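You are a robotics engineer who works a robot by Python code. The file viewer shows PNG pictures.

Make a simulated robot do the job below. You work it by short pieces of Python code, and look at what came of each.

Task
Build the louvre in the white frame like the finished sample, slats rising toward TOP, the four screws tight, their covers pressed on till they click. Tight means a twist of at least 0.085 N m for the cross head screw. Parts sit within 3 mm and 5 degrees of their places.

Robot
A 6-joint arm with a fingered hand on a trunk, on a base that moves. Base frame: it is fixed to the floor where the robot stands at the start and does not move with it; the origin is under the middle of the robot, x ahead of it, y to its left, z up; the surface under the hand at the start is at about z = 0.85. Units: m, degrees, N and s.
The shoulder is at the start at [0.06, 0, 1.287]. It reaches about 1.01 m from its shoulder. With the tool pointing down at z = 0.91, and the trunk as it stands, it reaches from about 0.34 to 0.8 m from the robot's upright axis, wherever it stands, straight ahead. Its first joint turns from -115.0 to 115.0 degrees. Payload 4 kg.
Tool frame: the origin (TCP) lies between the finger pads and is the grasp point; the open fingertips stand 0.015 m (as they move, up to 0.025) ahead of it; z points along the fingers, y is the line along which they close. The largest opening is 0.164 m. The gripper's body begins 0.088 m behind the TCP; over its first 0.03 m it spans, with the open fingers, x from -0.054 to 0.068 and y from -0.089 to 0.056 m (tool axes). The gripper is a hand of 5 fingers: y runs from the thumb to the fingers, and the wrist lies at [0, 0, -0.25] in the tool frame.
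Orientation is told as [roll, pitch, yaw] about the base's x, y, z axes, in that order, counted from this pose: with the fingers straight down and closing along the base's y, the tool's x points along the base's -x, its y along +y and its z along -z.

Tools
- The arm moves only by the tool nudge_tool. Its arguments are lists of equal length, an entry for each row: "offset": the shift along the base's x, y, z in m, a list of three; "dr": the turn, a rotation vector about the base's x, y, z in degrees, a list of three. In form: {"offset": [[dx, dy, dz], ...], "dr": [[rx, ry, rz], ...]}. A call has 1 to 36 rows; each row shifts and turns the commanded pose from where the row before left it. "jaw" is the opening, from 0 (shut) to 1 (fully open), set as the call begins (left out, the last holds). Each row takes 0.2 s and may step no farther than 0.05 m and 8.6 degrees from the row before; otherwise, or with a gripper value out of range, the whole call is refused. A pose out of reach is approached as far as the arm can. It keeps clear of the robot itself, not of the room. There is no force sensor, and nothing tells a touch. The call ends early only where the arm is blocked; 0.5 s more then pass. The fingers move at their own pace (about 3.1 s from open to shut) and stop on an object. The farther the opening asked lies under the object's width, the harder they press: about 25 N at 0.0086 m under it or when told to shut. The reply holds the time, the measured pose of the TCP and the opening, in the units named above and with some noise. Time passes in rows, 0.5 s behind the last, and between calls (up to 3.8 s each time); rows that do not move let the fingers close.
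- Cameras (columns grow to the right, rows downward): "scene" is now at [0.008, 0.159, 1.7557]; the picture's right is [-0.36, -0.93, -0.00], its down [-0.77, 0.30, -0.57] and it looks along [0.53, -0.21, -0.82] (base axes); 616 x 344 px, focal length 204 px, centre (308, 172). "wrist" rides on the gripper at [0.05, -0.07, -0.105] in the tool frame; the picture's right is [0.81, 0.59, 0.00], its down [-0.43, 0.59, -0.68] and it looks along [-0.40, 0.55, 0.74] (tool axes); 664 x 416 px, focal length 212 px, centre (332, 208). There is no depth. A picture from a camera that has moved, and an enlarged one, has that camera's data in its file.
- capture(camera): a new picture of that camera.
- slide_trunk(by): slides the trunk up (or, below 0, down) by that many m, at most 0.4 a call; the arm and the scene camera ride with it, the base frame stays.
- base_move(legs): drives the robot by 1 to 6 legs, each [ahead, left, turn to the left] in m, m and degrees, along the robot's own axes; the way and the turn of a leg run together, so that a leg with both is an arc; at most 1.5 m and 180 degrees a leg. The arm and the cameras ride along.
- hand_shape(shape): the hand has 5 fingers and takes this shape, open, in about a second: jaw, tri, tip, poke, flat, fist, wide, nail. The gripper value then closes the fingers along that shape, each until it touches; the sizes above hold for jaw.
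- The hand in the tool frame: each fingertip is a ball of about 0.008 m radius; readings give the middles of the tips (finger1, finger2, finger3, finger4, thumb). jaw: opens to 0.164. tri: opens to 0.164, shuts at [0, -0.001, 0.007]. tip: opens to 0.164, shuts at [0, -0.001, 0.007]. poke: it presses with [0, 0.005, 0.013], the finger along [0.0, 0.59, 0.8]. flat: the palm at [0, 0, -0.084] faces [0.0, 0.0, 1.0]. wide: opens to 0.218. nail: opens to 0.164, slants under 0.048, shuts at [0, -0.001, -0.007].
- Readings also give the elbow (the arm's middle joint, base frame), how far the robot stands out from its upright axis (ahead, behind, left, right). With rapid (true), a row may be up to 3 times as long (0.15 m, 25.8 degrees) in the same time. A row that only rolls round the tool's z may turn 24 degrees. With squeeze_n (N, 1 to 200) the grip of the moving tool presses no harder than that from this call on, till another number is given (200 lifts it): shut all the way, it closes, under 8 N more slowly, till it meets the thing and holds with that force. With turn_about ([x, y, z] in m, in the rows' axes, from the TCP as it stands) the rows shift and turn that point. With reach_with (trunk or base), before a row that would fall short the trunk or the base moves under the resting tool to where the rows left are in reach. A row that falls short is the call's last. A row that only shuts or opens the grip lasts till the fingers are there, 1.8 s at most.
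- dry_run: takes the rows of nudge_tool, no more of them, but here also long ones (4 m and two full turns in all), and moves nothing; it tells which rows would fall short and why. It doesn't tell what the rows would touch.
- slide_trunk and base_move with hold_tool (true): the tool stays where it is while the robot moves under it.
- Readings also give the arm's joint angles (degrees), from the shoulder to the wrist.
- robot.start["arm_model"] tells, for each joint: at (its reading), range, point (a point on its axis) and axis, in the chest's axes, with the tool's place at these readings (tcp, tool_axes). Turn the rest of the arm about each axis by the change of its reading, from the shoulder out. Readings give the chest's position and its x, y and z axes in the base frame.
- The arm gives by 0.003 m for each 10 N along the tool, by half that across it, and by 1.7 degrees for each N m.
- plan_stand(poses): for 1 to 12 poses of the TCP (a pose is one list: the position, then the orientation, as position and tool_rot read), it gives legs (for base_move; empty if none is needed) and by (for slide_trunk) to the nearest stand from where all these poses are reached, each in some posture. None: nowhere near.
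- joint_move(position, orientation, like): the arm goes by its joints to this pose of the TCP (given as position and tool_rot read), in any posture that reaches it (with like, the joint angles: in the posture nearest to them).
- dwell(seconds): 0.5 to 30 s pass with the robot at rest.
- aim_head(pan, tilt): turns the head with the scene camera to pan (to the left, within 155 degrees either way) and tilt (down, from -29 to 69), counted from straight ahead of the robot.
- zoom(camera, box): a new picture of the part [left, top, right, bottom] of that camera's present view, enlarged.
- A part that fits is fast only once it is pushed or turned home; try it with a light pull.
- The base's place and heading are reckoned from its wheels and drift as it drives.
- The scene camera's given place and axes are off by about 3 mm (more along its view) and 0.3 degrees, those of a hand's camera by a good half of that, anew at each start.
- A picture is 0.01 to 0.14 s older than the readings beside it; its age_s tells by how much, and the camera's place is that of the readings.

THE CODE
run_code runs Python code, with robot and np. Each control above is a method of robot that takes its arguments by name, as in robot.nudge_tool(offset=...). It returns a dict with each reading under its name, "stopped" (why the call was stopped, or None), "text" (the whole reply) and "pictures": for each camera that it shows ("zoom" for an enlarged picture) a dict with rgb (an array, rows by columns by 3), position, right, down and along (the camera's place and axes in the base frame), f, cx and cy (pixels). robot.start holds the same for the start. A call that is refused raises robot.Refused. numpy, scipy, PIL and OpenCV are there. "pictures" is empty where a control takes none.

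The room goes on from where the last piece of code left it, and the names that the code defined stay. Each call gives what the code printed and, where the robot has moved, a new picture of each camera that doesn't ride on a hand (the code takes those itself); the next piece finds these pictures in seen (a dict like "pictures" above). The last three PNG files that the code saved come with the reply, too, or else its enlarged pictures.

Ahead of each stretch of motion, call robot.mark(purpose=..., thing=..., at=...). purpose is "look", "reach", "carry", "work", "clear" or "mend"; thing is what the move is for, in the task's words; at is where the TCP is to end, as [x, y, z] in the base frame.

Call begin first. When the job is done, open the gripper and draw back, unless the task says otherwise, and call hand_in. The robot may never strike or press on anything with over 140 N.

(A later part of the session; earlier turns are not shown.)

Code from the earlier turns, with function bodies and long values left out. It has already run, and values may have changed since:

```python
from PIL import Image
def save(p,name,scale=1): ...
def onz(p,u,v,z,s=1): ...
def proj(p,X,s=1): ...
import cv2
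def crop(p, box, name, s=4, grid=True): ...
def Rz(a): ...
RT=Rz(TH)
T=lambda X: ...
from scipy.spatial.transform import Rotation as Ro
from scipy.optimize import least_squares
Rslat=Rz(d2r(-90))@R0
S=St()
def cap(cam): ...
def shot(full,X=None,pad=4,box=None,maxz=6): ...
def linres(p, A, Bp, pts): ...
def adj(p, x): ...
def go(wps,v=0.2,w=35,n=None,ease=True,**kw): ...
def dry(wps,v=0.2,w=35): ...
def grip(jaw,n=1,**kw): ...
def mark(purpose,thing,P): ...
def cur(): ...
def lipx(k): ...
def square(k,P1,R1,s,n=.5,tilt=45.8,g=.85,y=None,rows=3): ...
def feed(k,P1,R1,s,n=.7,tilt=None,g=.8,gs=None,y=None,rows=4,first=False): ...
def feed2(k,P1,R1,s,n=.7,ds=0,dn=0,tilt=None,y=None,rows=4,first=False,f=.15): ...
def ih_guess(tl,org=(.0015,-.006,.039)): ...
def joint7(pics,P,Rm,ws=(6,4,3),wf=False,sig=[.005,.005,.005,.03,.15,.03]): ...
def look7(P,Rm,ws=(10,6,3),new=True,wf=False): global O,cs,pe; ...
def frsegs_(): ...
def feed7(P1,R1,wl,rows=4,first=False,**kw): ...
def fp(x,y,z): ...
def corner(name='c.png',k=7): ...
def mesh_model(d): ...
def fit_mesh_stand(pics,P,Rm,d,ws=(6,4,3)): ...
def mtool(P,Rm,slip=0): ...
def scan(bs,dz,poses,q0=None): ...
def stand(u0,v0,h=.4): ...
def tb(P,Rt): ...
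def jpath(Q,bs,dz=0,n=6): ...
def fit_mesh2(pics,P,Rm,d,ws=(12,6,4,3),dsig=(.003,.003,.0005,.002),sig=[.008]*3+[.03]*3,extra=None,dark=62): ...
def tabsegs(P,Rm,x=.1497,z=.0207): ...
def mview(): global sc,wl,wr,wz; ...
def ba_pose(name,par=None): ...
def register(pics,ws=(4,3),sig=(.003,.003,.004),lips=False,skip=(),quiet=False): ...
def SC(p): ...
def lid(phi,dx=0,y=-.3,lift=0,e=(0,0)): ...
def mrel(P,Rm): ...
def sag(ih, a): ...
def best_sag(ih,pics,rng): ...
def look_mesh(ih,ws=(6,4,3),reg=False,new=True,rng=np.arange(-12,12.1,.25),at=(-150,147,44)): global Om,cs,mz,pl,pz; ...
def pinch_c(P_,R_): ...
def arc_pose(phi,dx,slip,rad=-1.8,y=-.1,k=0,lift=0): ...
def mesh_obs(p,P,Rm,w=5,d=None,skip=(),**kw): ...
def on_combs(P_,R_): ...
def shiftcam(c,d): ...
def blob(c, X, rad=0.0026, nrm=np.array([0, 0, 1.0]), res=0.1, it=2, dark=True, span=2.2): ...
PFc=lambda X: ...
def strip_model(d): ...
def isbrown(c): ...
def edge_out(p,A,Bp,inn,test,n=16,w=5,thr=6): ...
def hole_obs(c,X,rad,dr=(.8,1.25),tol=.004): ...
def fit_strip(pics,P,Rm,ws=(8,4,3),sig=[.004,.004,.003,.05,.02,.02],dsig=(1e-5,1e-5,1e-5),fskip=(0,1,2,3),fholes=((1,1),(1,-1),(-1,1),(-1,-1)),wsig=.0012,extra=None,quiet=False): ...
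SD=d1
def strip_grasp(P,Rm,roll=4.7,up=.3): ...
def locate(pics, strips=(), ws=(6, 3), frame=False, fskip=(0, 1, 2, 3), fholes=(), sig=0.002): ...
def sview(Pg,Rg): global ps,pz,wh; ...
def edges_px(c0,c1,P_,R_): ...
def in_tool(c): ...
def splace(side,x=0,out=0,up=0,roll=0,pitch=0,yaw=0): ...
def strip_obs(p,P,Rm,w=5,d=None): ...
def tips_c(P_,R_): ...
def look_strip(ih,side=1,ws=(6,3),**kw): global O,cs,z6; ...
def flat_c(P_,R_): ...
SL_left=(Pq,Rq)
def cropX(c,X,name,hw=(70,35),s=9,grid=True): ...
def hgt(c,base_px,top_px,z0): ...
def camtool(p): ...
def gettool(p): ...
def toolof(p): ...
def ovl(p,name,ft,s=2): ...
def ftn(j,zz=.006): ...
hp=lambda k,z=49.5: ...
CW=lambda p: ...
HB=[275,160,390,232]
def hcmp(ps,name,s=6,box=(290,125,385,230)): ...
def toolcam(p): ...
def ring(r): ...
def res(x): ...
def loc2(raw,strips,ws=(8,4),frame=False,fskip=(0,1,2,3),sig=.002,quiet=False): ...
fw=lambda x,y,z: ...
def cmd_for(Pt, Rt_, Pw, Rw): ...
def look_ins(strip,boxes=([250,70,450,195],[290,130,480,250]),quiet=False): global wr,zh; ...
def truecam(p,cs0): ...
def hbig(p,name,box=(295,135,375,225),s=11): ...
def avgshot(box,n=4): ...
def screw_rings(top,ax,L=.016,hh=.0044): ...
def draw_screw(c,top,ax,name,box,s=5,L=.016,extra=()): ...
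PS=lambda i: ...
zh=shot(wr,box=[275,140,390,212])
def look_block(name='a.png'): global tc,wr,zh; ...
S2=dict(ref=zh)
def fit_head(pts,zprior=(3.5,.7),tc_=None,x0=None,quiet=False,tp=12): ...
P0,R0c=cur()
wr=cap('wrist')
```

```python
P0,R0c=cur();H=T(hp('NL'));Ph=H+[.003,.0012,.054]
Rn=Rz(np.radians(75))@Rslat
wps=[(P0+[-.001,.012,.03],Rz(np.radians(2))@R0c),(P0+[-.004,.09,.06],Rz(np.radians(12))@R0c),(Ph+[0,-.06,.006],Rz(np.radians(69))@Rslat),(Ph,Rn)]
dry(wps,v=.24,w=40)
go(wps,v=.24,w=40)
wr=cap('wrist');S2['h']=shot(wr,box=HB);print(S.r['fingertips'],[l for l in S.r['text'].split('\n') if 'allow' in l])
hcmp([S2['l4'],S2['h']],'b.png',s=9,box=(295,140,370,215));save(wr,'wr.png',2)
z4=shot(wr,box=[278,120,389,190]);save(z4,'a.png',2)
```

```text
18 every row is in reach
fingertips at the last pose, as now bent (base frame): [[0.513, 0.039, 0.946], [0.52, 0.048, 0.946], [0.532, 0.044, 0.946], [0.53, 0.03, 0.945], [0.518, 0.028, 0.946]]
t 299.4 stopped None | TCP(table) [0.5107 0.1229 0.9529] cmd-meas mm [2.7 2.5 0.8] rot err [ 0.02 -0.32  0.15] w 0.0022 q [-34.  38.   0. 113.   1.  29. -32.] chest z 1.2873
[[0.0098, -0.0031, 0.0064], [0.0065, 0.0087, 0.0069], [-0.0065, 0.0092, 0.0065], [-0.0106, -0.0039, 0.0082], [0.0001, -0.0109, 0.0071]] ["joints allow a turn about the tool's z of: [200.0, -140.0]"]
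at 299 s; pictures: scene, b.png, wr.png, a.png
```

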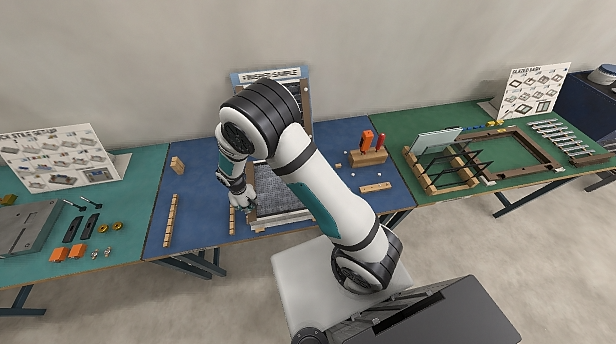

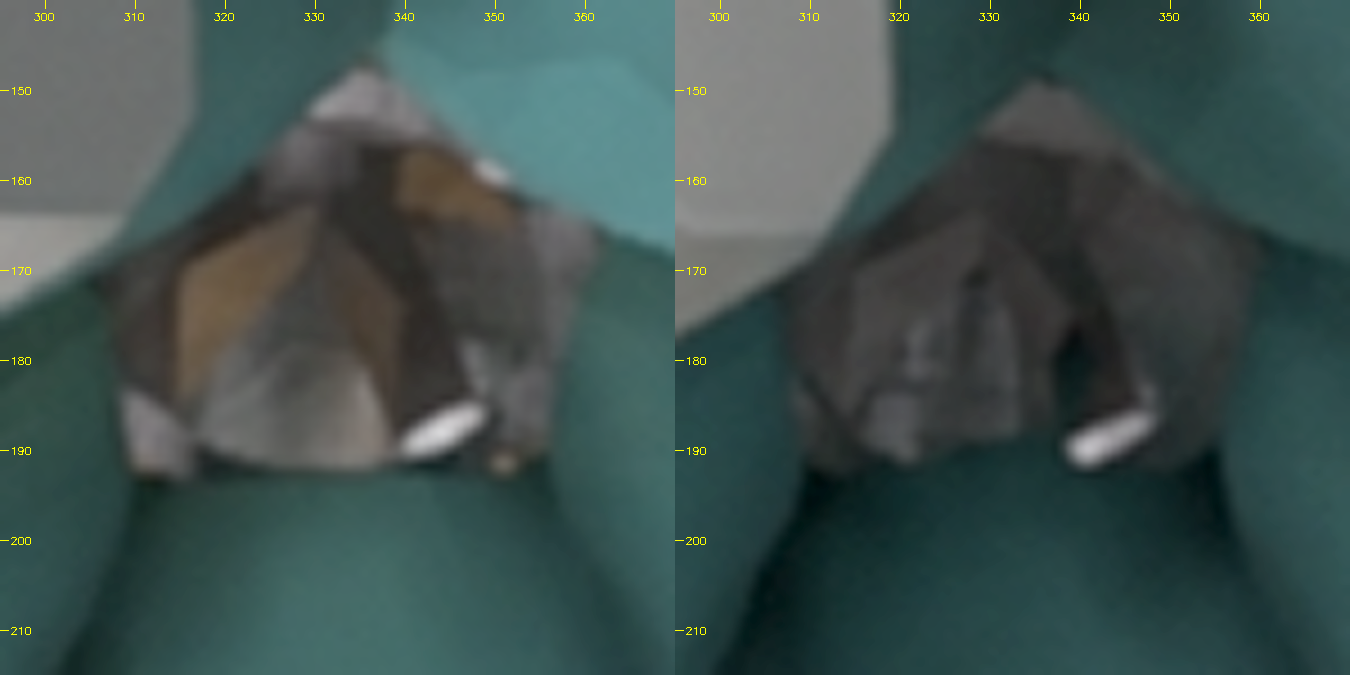

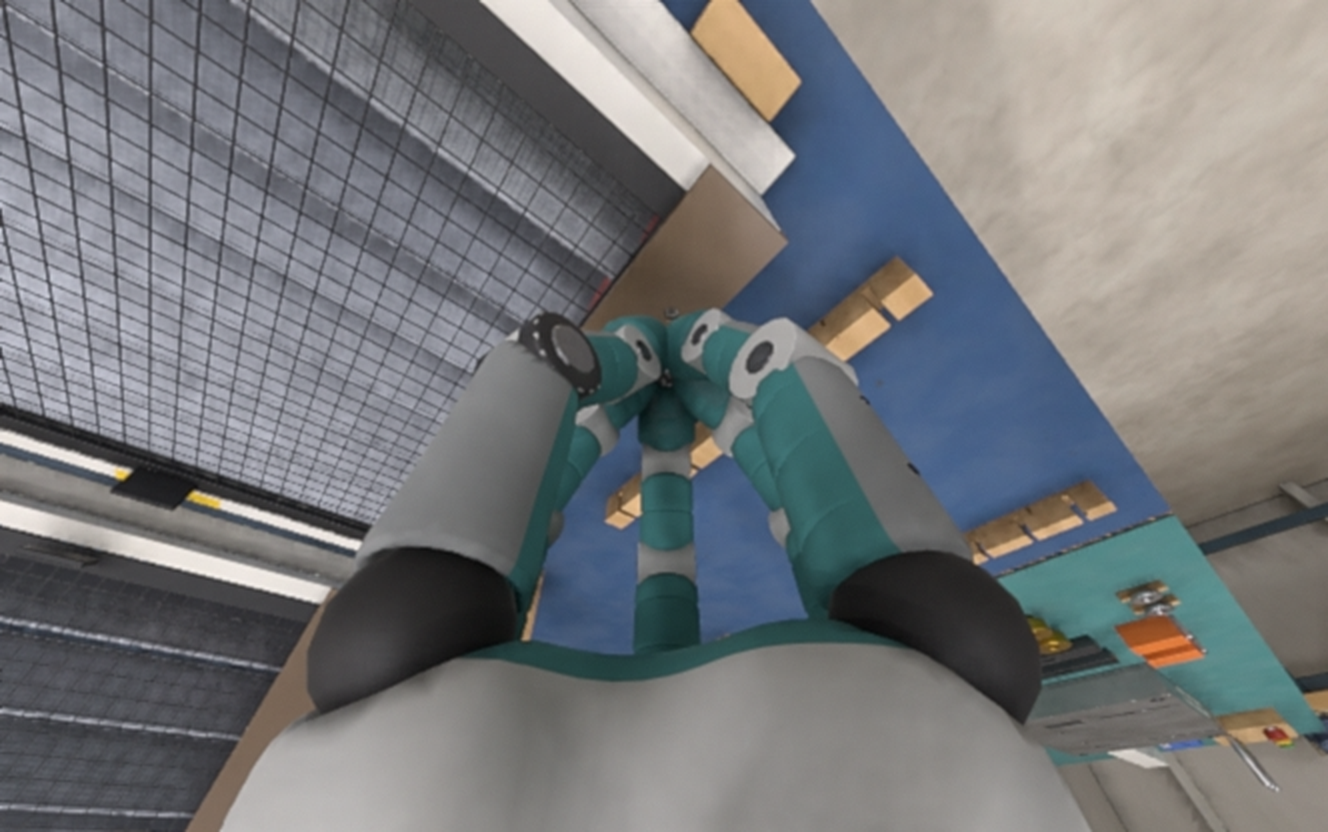

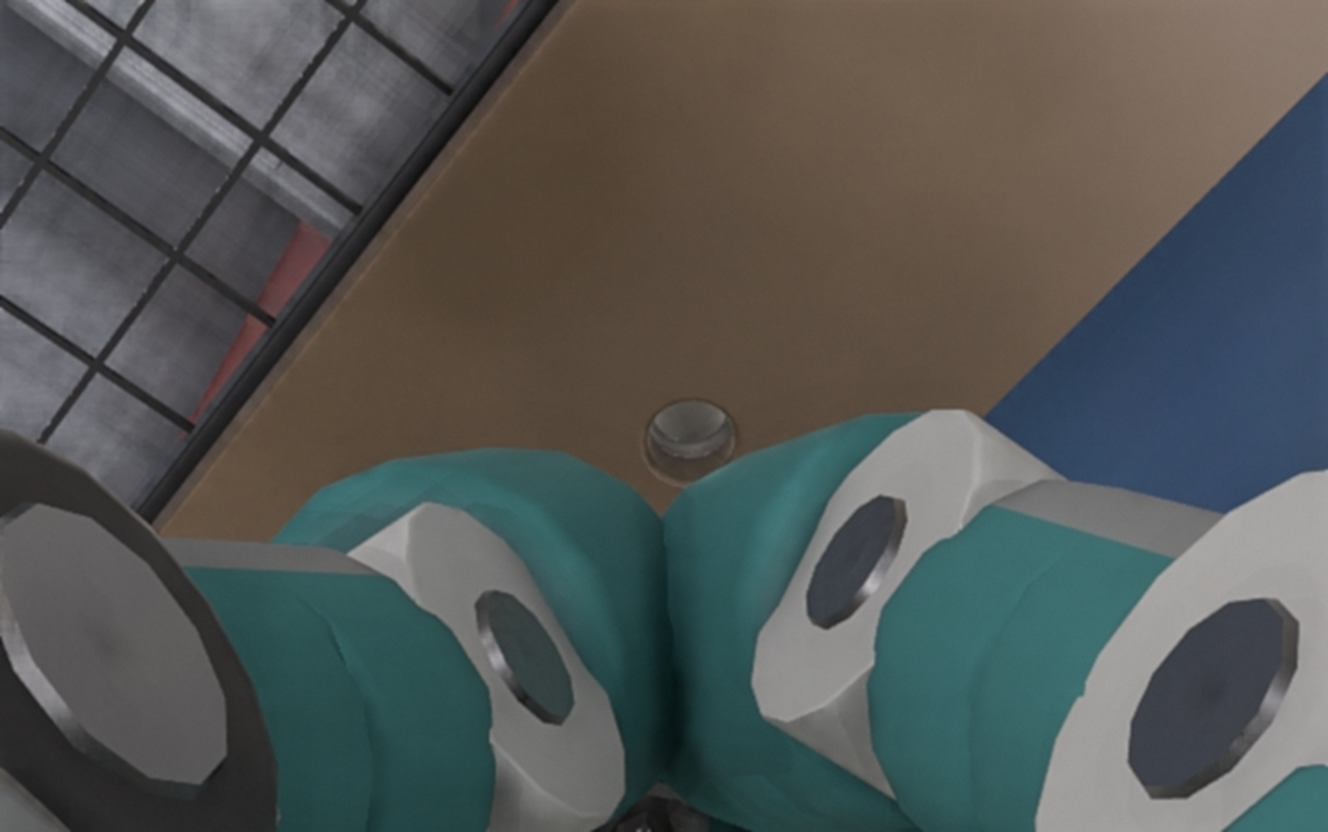

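```python
def hstretch(p,name,box=(298,138,368,205),s=13):
    crop(p,box,'t.png',s,grid=False);a=np.array(Image.open('t.png')).astype(float);g=a.mean(2);lo,hi=np.percentile(g,1),np.percentile(g,93)
    a=np.clip((a-lo)/(hi-lo)*220,0,255).astype(np.uint8).copy();x0,y0,x1,y1=box
    for x in range((x0//10+1)*10,x1,10): cv2.line(a,((x-x0)*s,0),((x-x0)*s,8),(255,255,0),1); cv2.putText(a,str(x),((x-x0)*s-12,20),0,0.35,(255,255,0),1)
    for y in range((y0//10+1)*10,y1,10): cv2.line(a,(0,(y-y0)*s),(8,(y-y0)*s),(255,255,0),1); cv2.putText(a,str(y),(10,(y-y0)*s+4),0,0.35,(255,255,0),1)
    Image.fromarray(a).save(name)
BXL=([250,60,450,185],[290,75,410,165])
zs=[shot(wr,box=b) for b in BXL]
Pt,Rt_,cs=loc2([z4]+zs,[SL_left])
hstretch(S2['h'],'b.png');hstretch(z4,'a.png',box=(312,190,378,252),s=13)
```

```text
n [[7], [11, 12], [10, 9]] res [[-0.1], [4.0, -0.0], [-0.1, 0.1]]
  true TCP [0.5103 0.1213 0.9533] true-pic [ 1.1 -1.4 -0.2] true-cmd [-3.2 -4.1 -0.5] sd [0.38 1.06 1.72 1.96 1.81 1.66] rot-cmd [ 0.1  0.3 -0.1]
at 299 s; pictures: b.png, t.png, a.png
```

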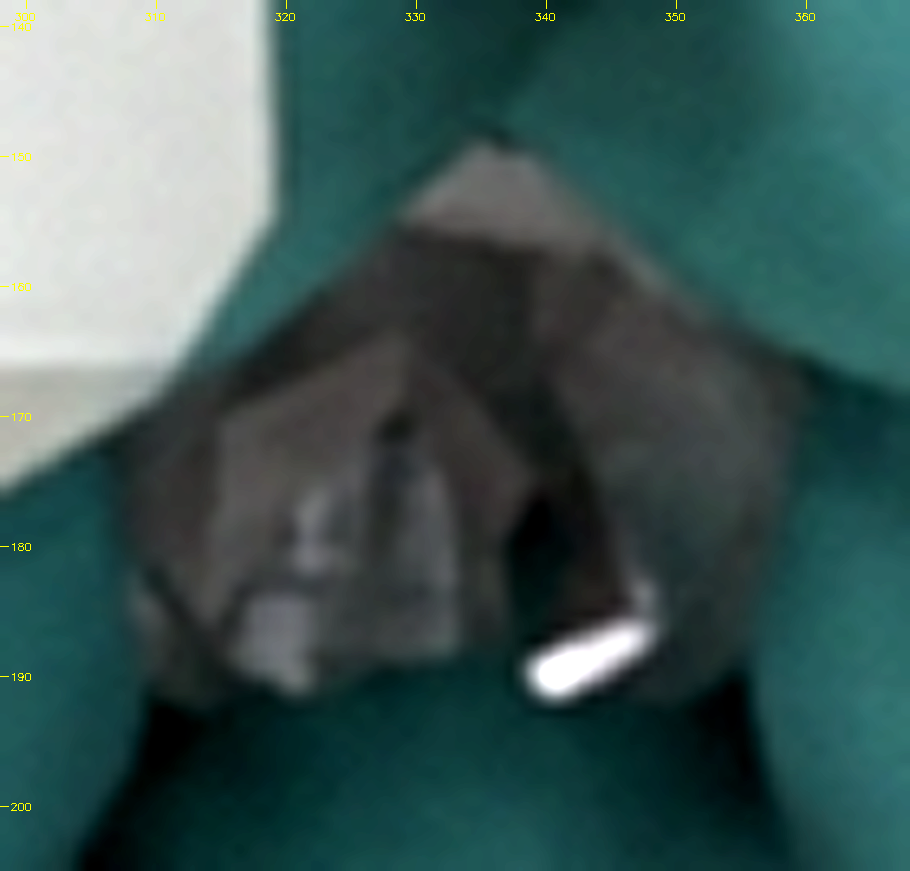

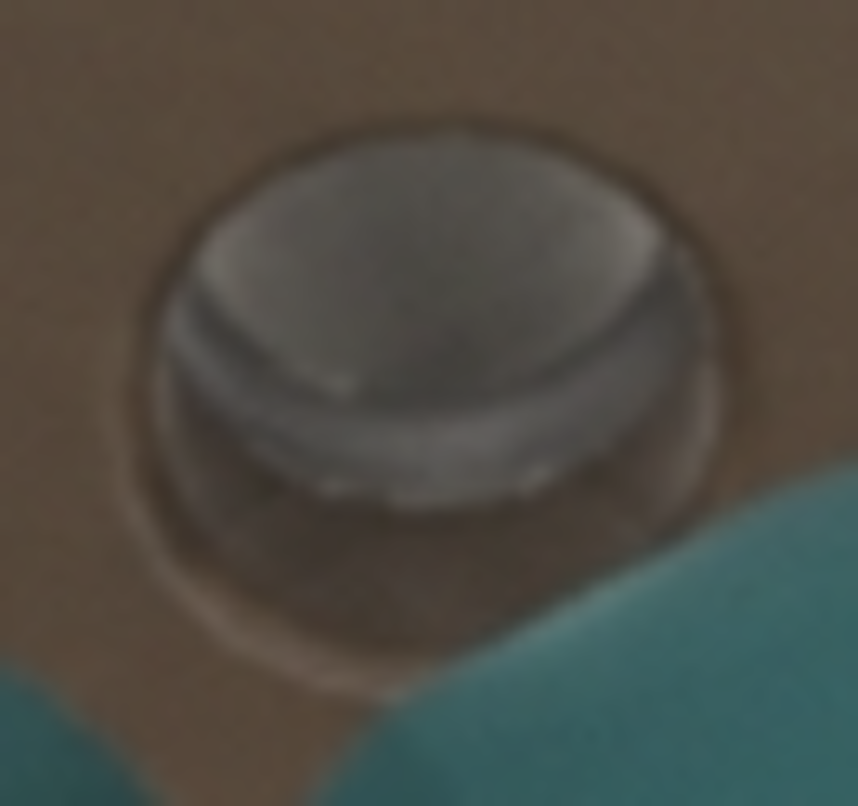

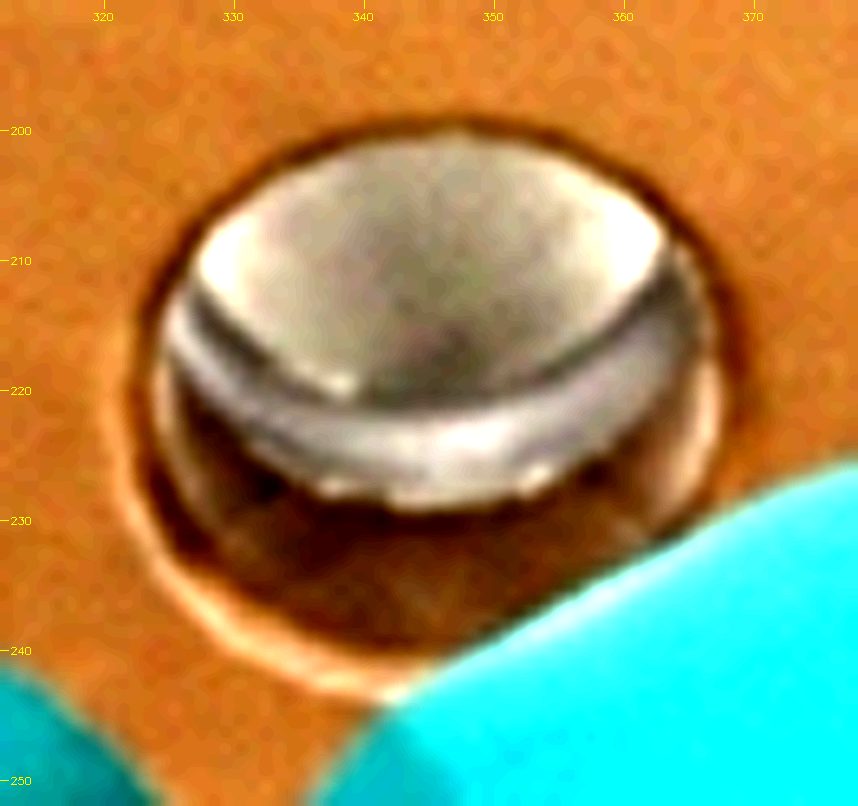

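```python
im=cv2.resize(zs[0]['rgb'],None,fx=2,fy=2,interpolation=cv2.INTER_CUBIC);c=CW(zs[0])
for m in strip_model(SD):
    t=np.linspace(0,1,200)[:,None];X=SL_left[0]+(m[1]*(1-t)+m[2]*t)@SL_left[1].T;q=proj(c,X)*2
    for p_ in q: 
        if 0<p_[0]<im.shape[1] and 0<p_[1]<im.shape[0]: cv2.circle(im,(int(p_[0]),int(p_[1])),1,(255,255,0),-1)
Image.fromarray(im).save('a.png')
```

```text
at 299 s; pictures: a.png
```

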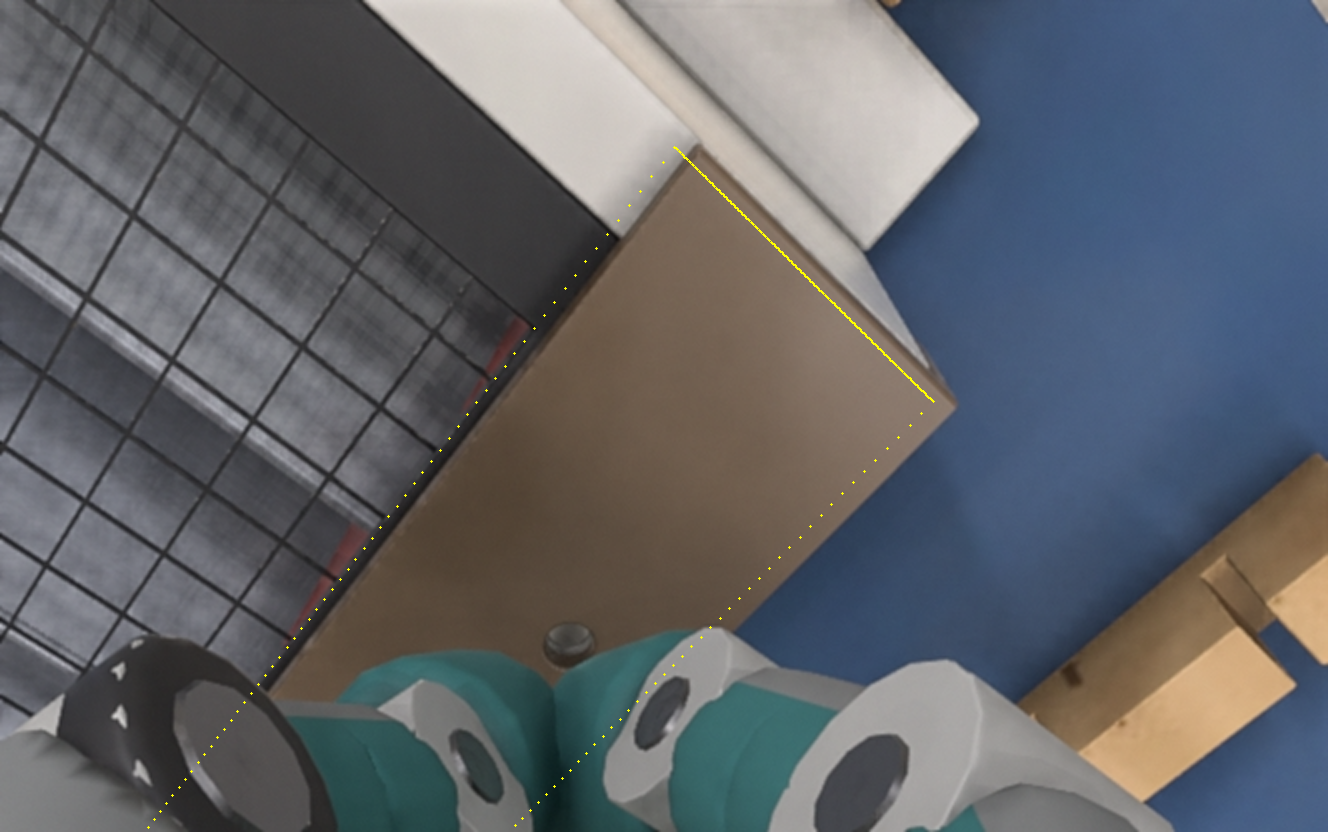

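```python
Pt,Rt_,cs=loc2(zs+[z4],[SL_left],ws=(14,8,4),sig=.003)
c4=cs[2];Xa=onz(c4,345.3,221,hp('NL')[2]);Xb=onz(c4,344.5,205,hp('NL',46.2)[2]);print(PFc(Xa),PFc(Xb),'TCP',PFc(Pt))
tipT=np.array([.0009,-.00125,.025]);print('tip',PFc(Pt+Rt_@tipT))
```

```text
n [[5, 12, 11], [5, 11, 8], [5, 7]] res [[0.1, -0.2, -0.0], [0.1, 0.1, 0.1], [-0.0, -0.1]]
  true TCP [0.5115 0.1222 0.9489] true-pic [ 2.3 -0.5 -4.6] true-cmd [-2.  -3.2 -4.9] sd [0.33 0.37 0.32 1.97 1.81 1.61] rot-cmd [ 0.1   0.31 -0.09]
[-119.43  158.82   49.5 ] [-119.88  158.37   46.2 ] TCP [-118.33  156.26   98.65]
tip [-119.65  155.33   73.65]
at 299 s; pictures: none, as the robot has not moved
```

```python
def loc3(raw,strip,ws=(14,8,4),sig=(.003,.003,.003),quiet=False,skip=()):
    pics=[CW(p) for p in raw];P_,R_=strip
    sg=np.r_[sig,[.002]*3];x=np.zeros(6);M=strip_model(SD);cl=R_.T@(pics[0]['position']-P_)
    L=[]
    for n_,a,b in M:
        mid=(a+b)/2;nn=mid/np.linalg.norm(mid);dz=np.array([0,0,-.003]) if (cl-mid)@nn>0 else np.zeros(3)
        L.append((P_+R_@(a+dz),P_+R_@(b+dz)))
    for w in ws:
        cs=[adj(c,x*sg) for c in pics]
        E=[[(*L[j],q) for j,q in strip_obs(c,P_,R_,w+3) if j not in skip] for c in cs]
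        def res(x):
            r=np.concatenate([linres(adj(c,x*sg),*e) for c,ee in zip(pics,E) for e in ee])/(.6 if w<5 else 1.5);return np.r_[np.sign(r)*np.sqrt(np.log1p(r*r))*.5,x]
        o=least_squares(res,x);x=o.x
    cs=[adj(c,x*sg) for c in pics];c0,c1=pics[0],cs[0];A0=np.array([c0['right'],c0['down'],c0['along']]).T;A1_=np.array([c1['right'],c1['down'],c1['along']]).T;dR=A1_@A0.T
    P0_,R0_=toolof(raw[0]);Pt=c1['position']+dR@(P0_-c0['position'])
    if not quiet:
        print('  n',[[len(e[2]) for e in ee] for ee in E],'res',[[round(float(np.median(linres(c,*e))),1) for e in ee] for c,ee in zip(cs,E)])
        print('  TCP frame',PFc(Pt),'true-pic',(T(Pt-P0_)*1000).round(1),'true-cmd',(T(Pt-S.cP)*1000).round(1),'sd',(np.sqrt(np.diag(np.linalg.inv(o.jac.T@o.jac)))*sg*1000).round(2)[:3],'rot-cmd',np.degrees(T(Ro.from_matrix(dR@R0_@S.cR.T).as_rotvec())).round(2))
    return Pt,dR@R0_,cs
Pt,Rt_,cs=loc3(zs+[z4],SL_left)
c4=cs[2];Xa=onz(c4,345.3,221,hp('NL')[2]);Xb=onz(c4,344.5,205,hp('NL',46.2)[2]);print(PFc(Xa),PFc(Xb),'TCP',PFc(Pt),'tip',PFc(Pt+Rt_@tipT))
```

```text
n [[5, 12, 11], [5, 12, 11], [5, 7]] res [[0.1, -0.1, -0.0], [0.0, 0.1, -0.1], [-0.0, -0.1]]
  TCP frame [-118.83  155.14  101.07] true-pic [ 1.8 -1.6 -2.2] true-cmd [-2.5 -4.3 -2.4] sd [0.34 0.37 0.33] rot-cmd [ 0.11  0.31 -0.09]
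[-118.93  158.59   49.5 ] [-119.41  158.12   46.2 ] TCP [-118.83  155.14  101.07] tip [-120.15  154.21   76.07]
at 299 s; pictures: none, as the robot has not moved
```

```python
TG=(-118.75,158.7);Rw=RT@Rn
Pw=fw(*TG,51.3)-Rw@tipT
pc,rc=cmd_for(Pt,Rt_,Pw,Rw);P0,R0c=cur()
go([(np.r_[pc[:2],pc[2]+.008],rc),(pc,rc)],v=.035)
def look5(strip,boxes=None,quiet=False):
    global wr,zh,zs,Pt,Rt_,cs
    wr=cap('wrist');zh=shot(wr,box=HB);zs=[shot(wr,box=b) for b in (boxes or BXL)]
    Pt,Rt_,cs=loc3(zs,strip,quiet=quiet);print('  tip',PFc(Pt+Rt_@tipT))
look5(SL_left);S2['i1']=zh;hcmp([S2['h'],zh],'b.png',s=9,box=(295,140,370,215));save(zs[0],'a.png',2)
```

```text
t 300.9 stopped None | TCP(table) [0.5125 0.1282 0.9284] cmd-meas mm [2.3 1.8 0.6] rot err [ 0.11 -0.26  0.24] w 0.0022 q [-34.  42.   0. 112.  -0.  26. -30.] chest z 1.2873
  n [[4, 12, 9], [4, 12, 9]] res [[0.1, -0.1, -0.0], [-0.0, 0.1, -0.1]]
  TCP frame [-117.79  160.2    76.4 ] true-pic [ 1.3 -1.5 -0.9] true-cmd [-2.8 -3.8 -2.3] sd [0.29 0.33 0.33] rot-cmd [-0.1   0.21 -0.2 ]
  tip [-118.94  159.13   51.4 ]
at 301 s; pictures: scene, t.png, b.png, a.png
```

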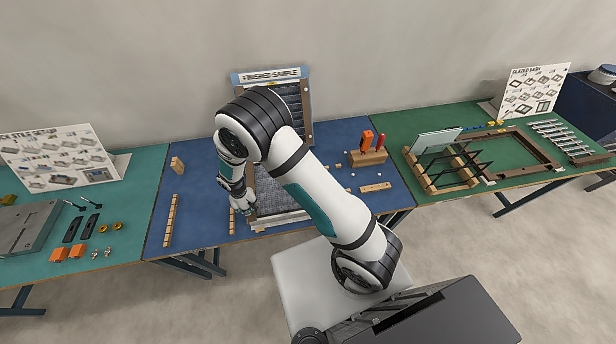

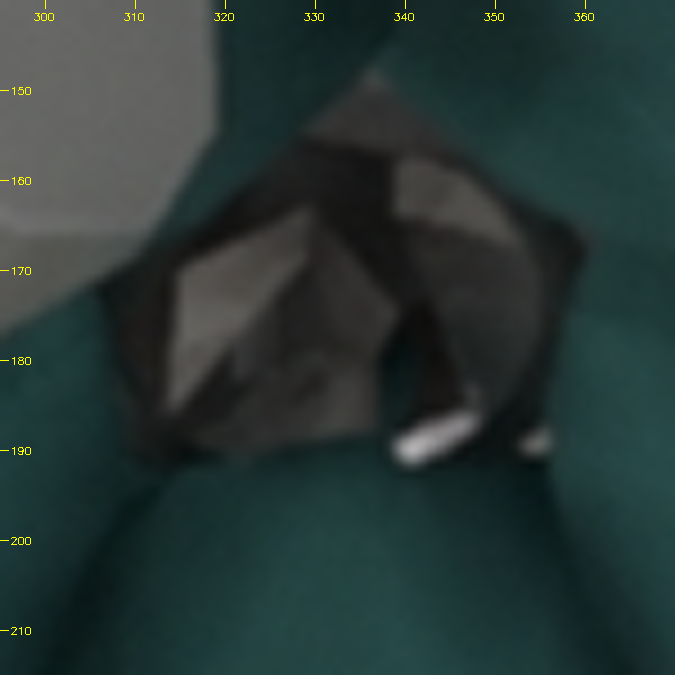

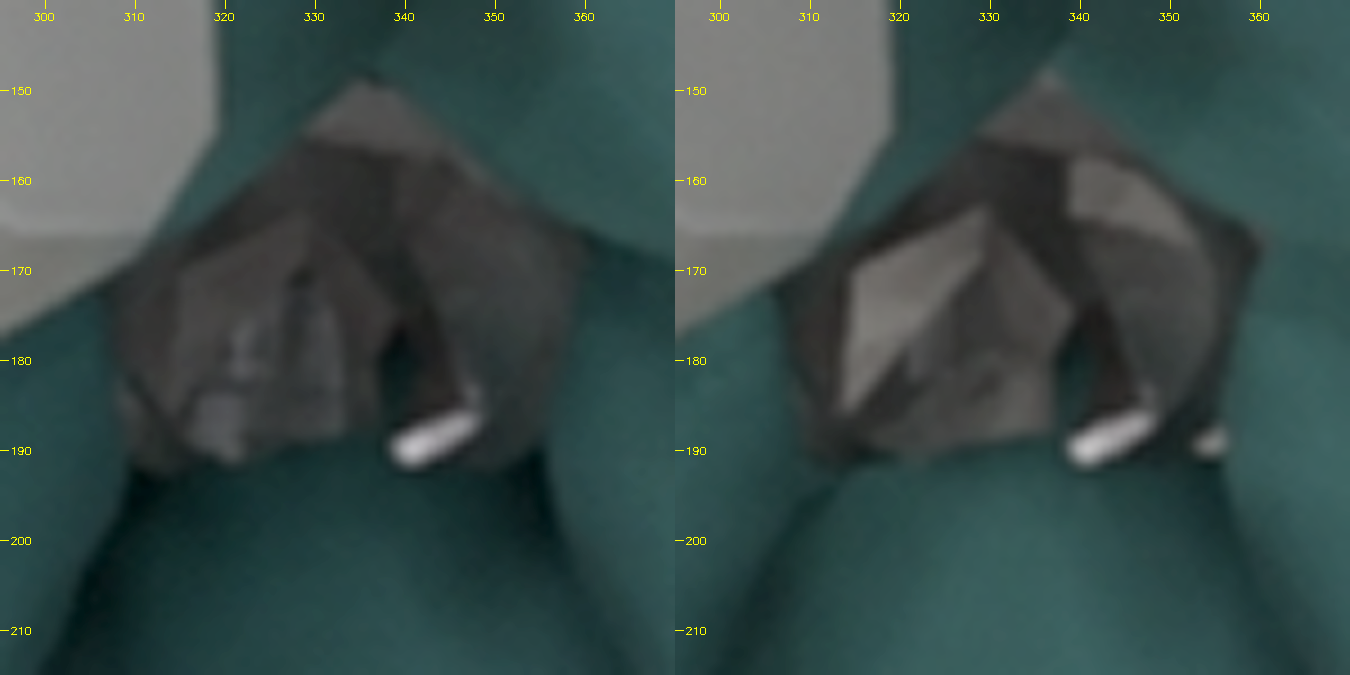

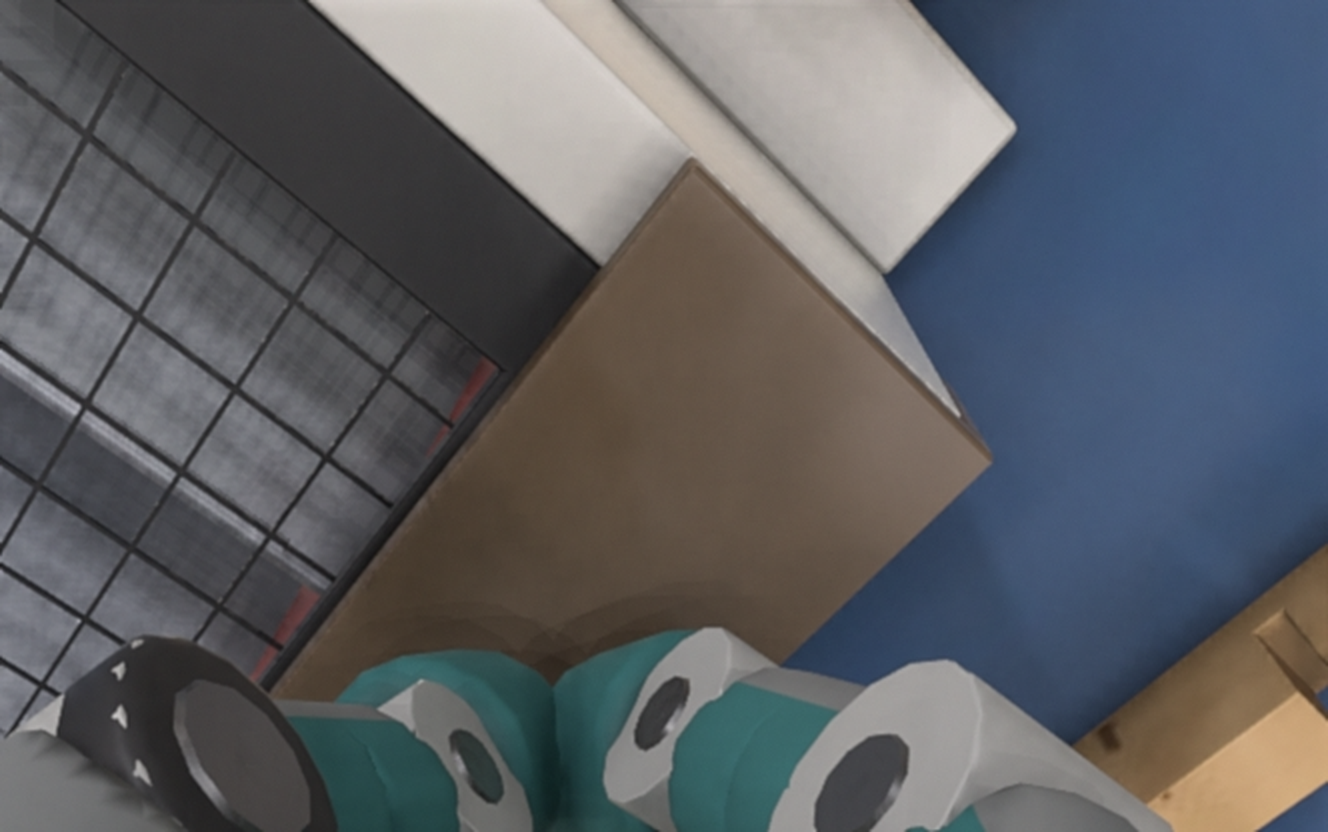

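```python
p1,_=cmd_for(Pt,Rt_,fw(*TG,47.8)-Rw@tipT,Rw);p2,_=cmd_for(Pt,Rt_,fw(TG[0]+.2,TG[1]+.2,70.0),Rw);P0,R0c=cur()
go([(p1,R0c),(p2,R0c)],n=6)
tipT=np.array([0,0,.025])
look5(SL_left);S2['i2']=zh;hcmp([S2['i1'],zh],'b.png',s=9,box=(295,140,370,215));print(S.r['fingertips'])
```

```text
t 302.2 stopped None | TCP(table) [0.5104 0.1258 0.9224] cmd-meas mm [3.6 2.9 0.2] rot err [ 0.11 -0.26  0.24] w 0.0022 q [-34.  42.   0. 112.  -0.  26. -31.] chest z 1.2873
  n [[12, 8], [12, 8]] res [[-0.1, -0.0], [0.1, -0.1]]
  TCP frame [-118.95  158.24   71.47] true-pic [ 0.8 -2.2 -0.4] true-cmd [-3.2 -4.5 -0.9] sd [0.41 1.48 2.61] rot-cmd [-0.12  0.23 -0.23]
  tip [-118.92  158.15   46.47]
[[0.0098, -0.0031, 0.0064], [0.0065, 0.0087, 0.0069], [-0.0065, 0.0092, 0.0065], [-0.0109, -0.0024, 0.0076], [0.0007, -0.0094, 0.0071]]
at 302 s; pictures: scene, t.png, b.png
```

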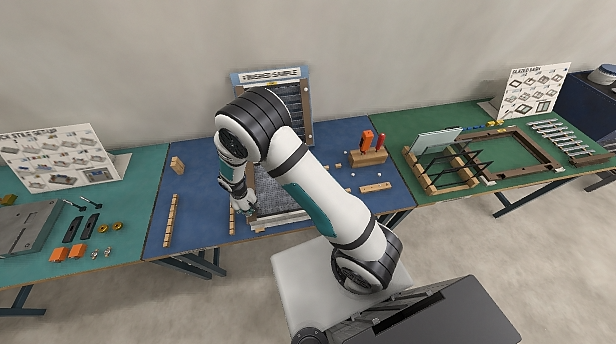

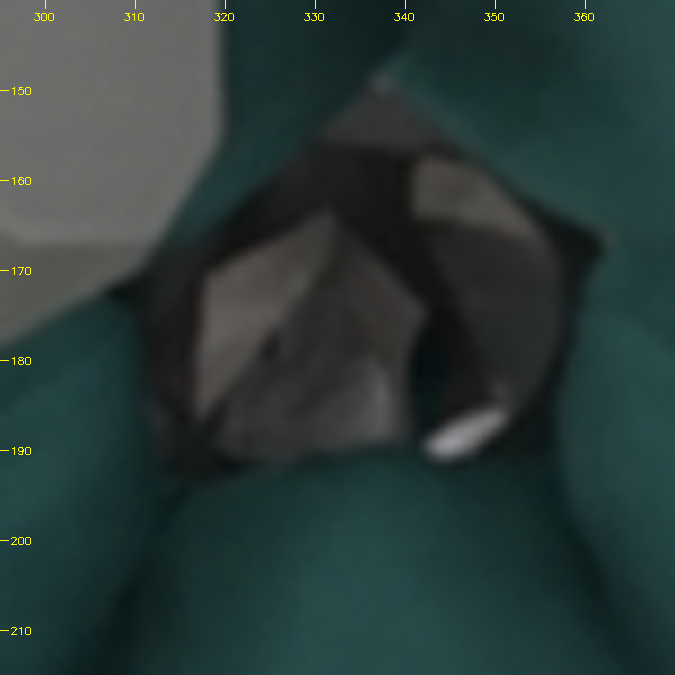

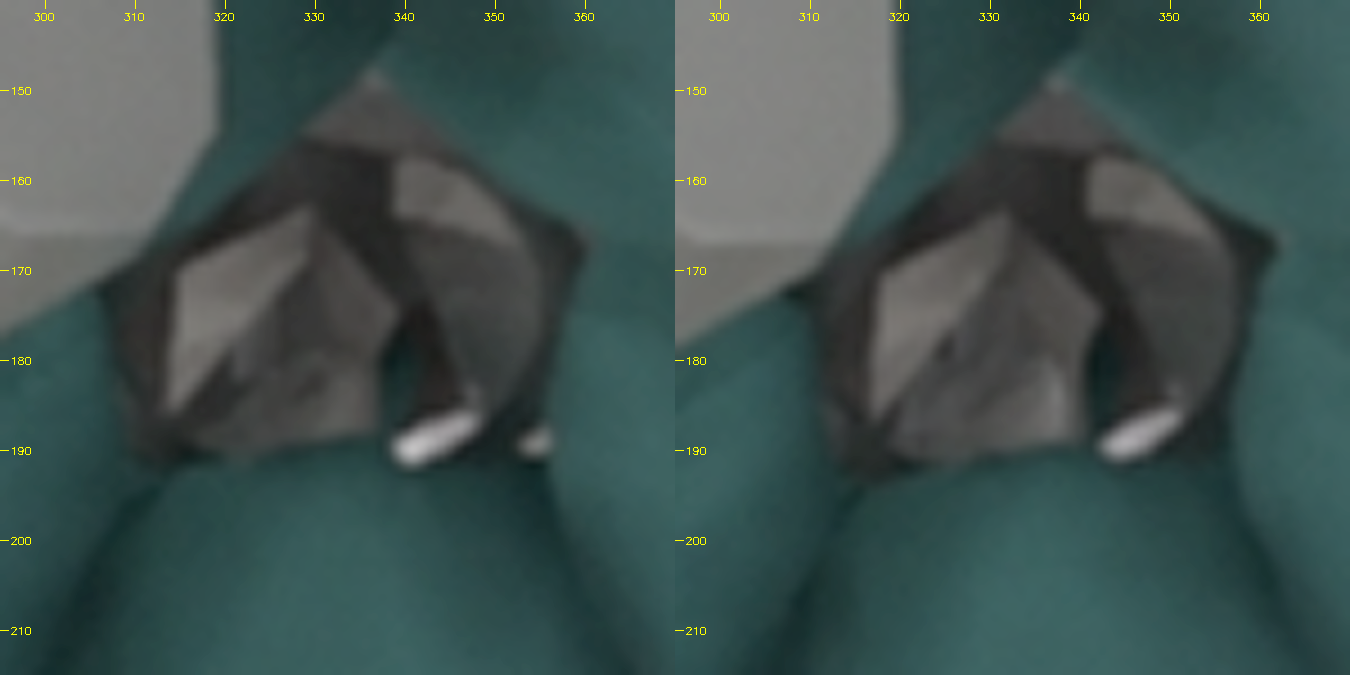

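```python
mark('work','second screw',T(S.P)+[0,0,-.003])
P0,R0c=cur()
go([(P0+np.array([.1,.3,-3.0])/1000,R0c)],n=3,ease=False)
look5(SL_left);S2['i3']=zh;hcmp([S2['i2'],zh],'b.png',s=9,box=(295,140,370,215));print(S.r['fingertips']);save(zs[0],'a.png',2)
```

```text
t 303.0 stopped None | TCP(table) [0.51   0.1258 0.9196] cmd-meas mm [ 4.2  3.1 -0. ] rot err [ 0.11 -0.26  0.24] w 0.0021 q [-34.  43.   0. 112.  -0.  26. -31.] chest z 1.2873
  n [[12, 7], [12, 8]] res [[-0.1, 0.0], [0.1, -0.0]]
  TCP frame [-119.29  158.19   67.78] true-pic [ 1.6 -1.7 -0.2] true-cmd [-3.6 -4.8 -1.5] sd [0.4  1.45 2.62] rot-cmd [-0.02  0.29 -0.19]
  tip [-119.28  158.13   42.78]
[[0.0096, -0.0031, 0.008], [0.0065, 0.0087, 0.0069], [-0.0065, 0.0092, 0.0065], [-0.0105, -0.0022, 0.0081], [0.0004, -0.0112, 0.0076]]
at 303 s; pictures: scene, t.png, b.png, a.png
```

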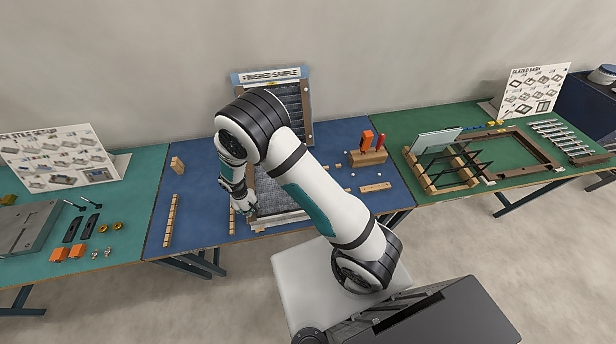

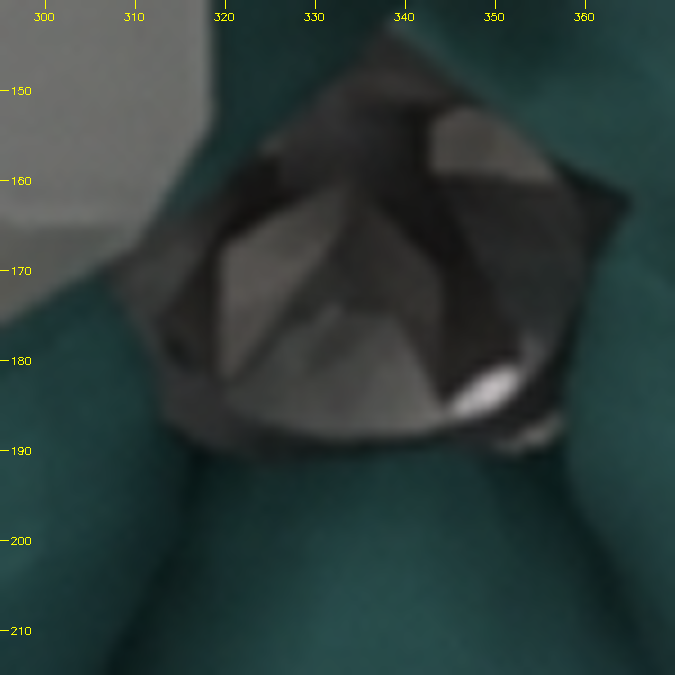

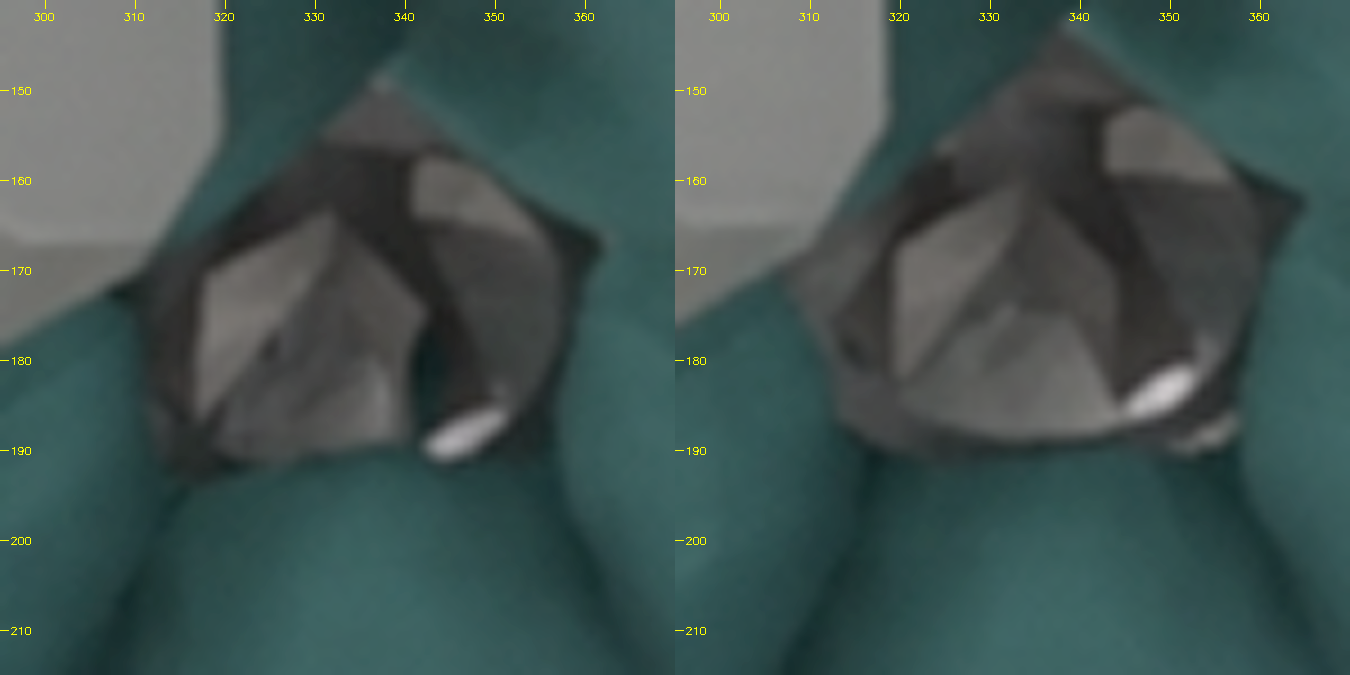

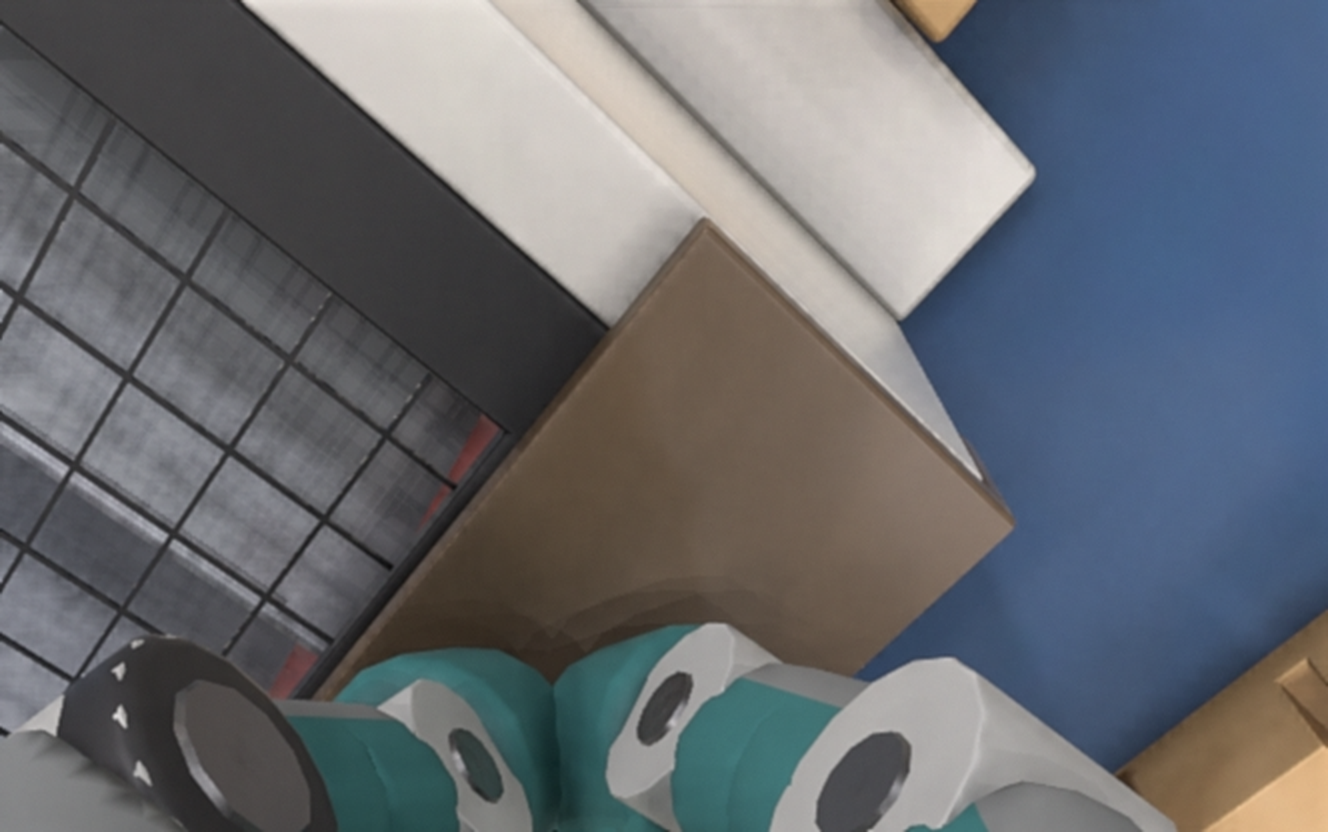

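```python
P0,R0c=cur()
go([(P0+np.array([.2,.2,-2.5])/1000,R0c)],n=2,ease=False)
look5(SL_left);S2['i4']=zh;hcmp([S2['i3'],zh],'b.png',s=9,box=(295,140,370,215));print(S.r['fingertips'])
```

```text
t 303.7 stopped None | TCP(table) [0.5117 0.1259 0.9175] cmd-meas mm [ 2.6  3.3 -0.4] rot err [ 0.11 -0.26  0.24] w 0.0022 q [-34.  43.   0. 111.  -0.  25. -31.] chest z 1.2874
  n [[12, 7], [12, 7]] res [[-0.1, 0.0], [0.1, 0.0]]
  TCP frame [-118.83  158.25   67.48] true-pic [ 1.5 -1.9 -0.3] true-cmd [-3.4 -4.9  0.7] sd [0.41 1.46 2.62] rot-cmd [-0.09  0.25 -0.21]
  tip [-118.81  158.17   42.48]
[[0.0112, -0.0032, 0.0085], [0.0065, 0.0087, 0.0069], [-0.0065, 0.0092, 0.0065], [-0.0101, -0.0043, 0.0085], [0.0004, -0.0112, 0.0076]]
at 304 s; pictures: scene, t.png, b.png
```

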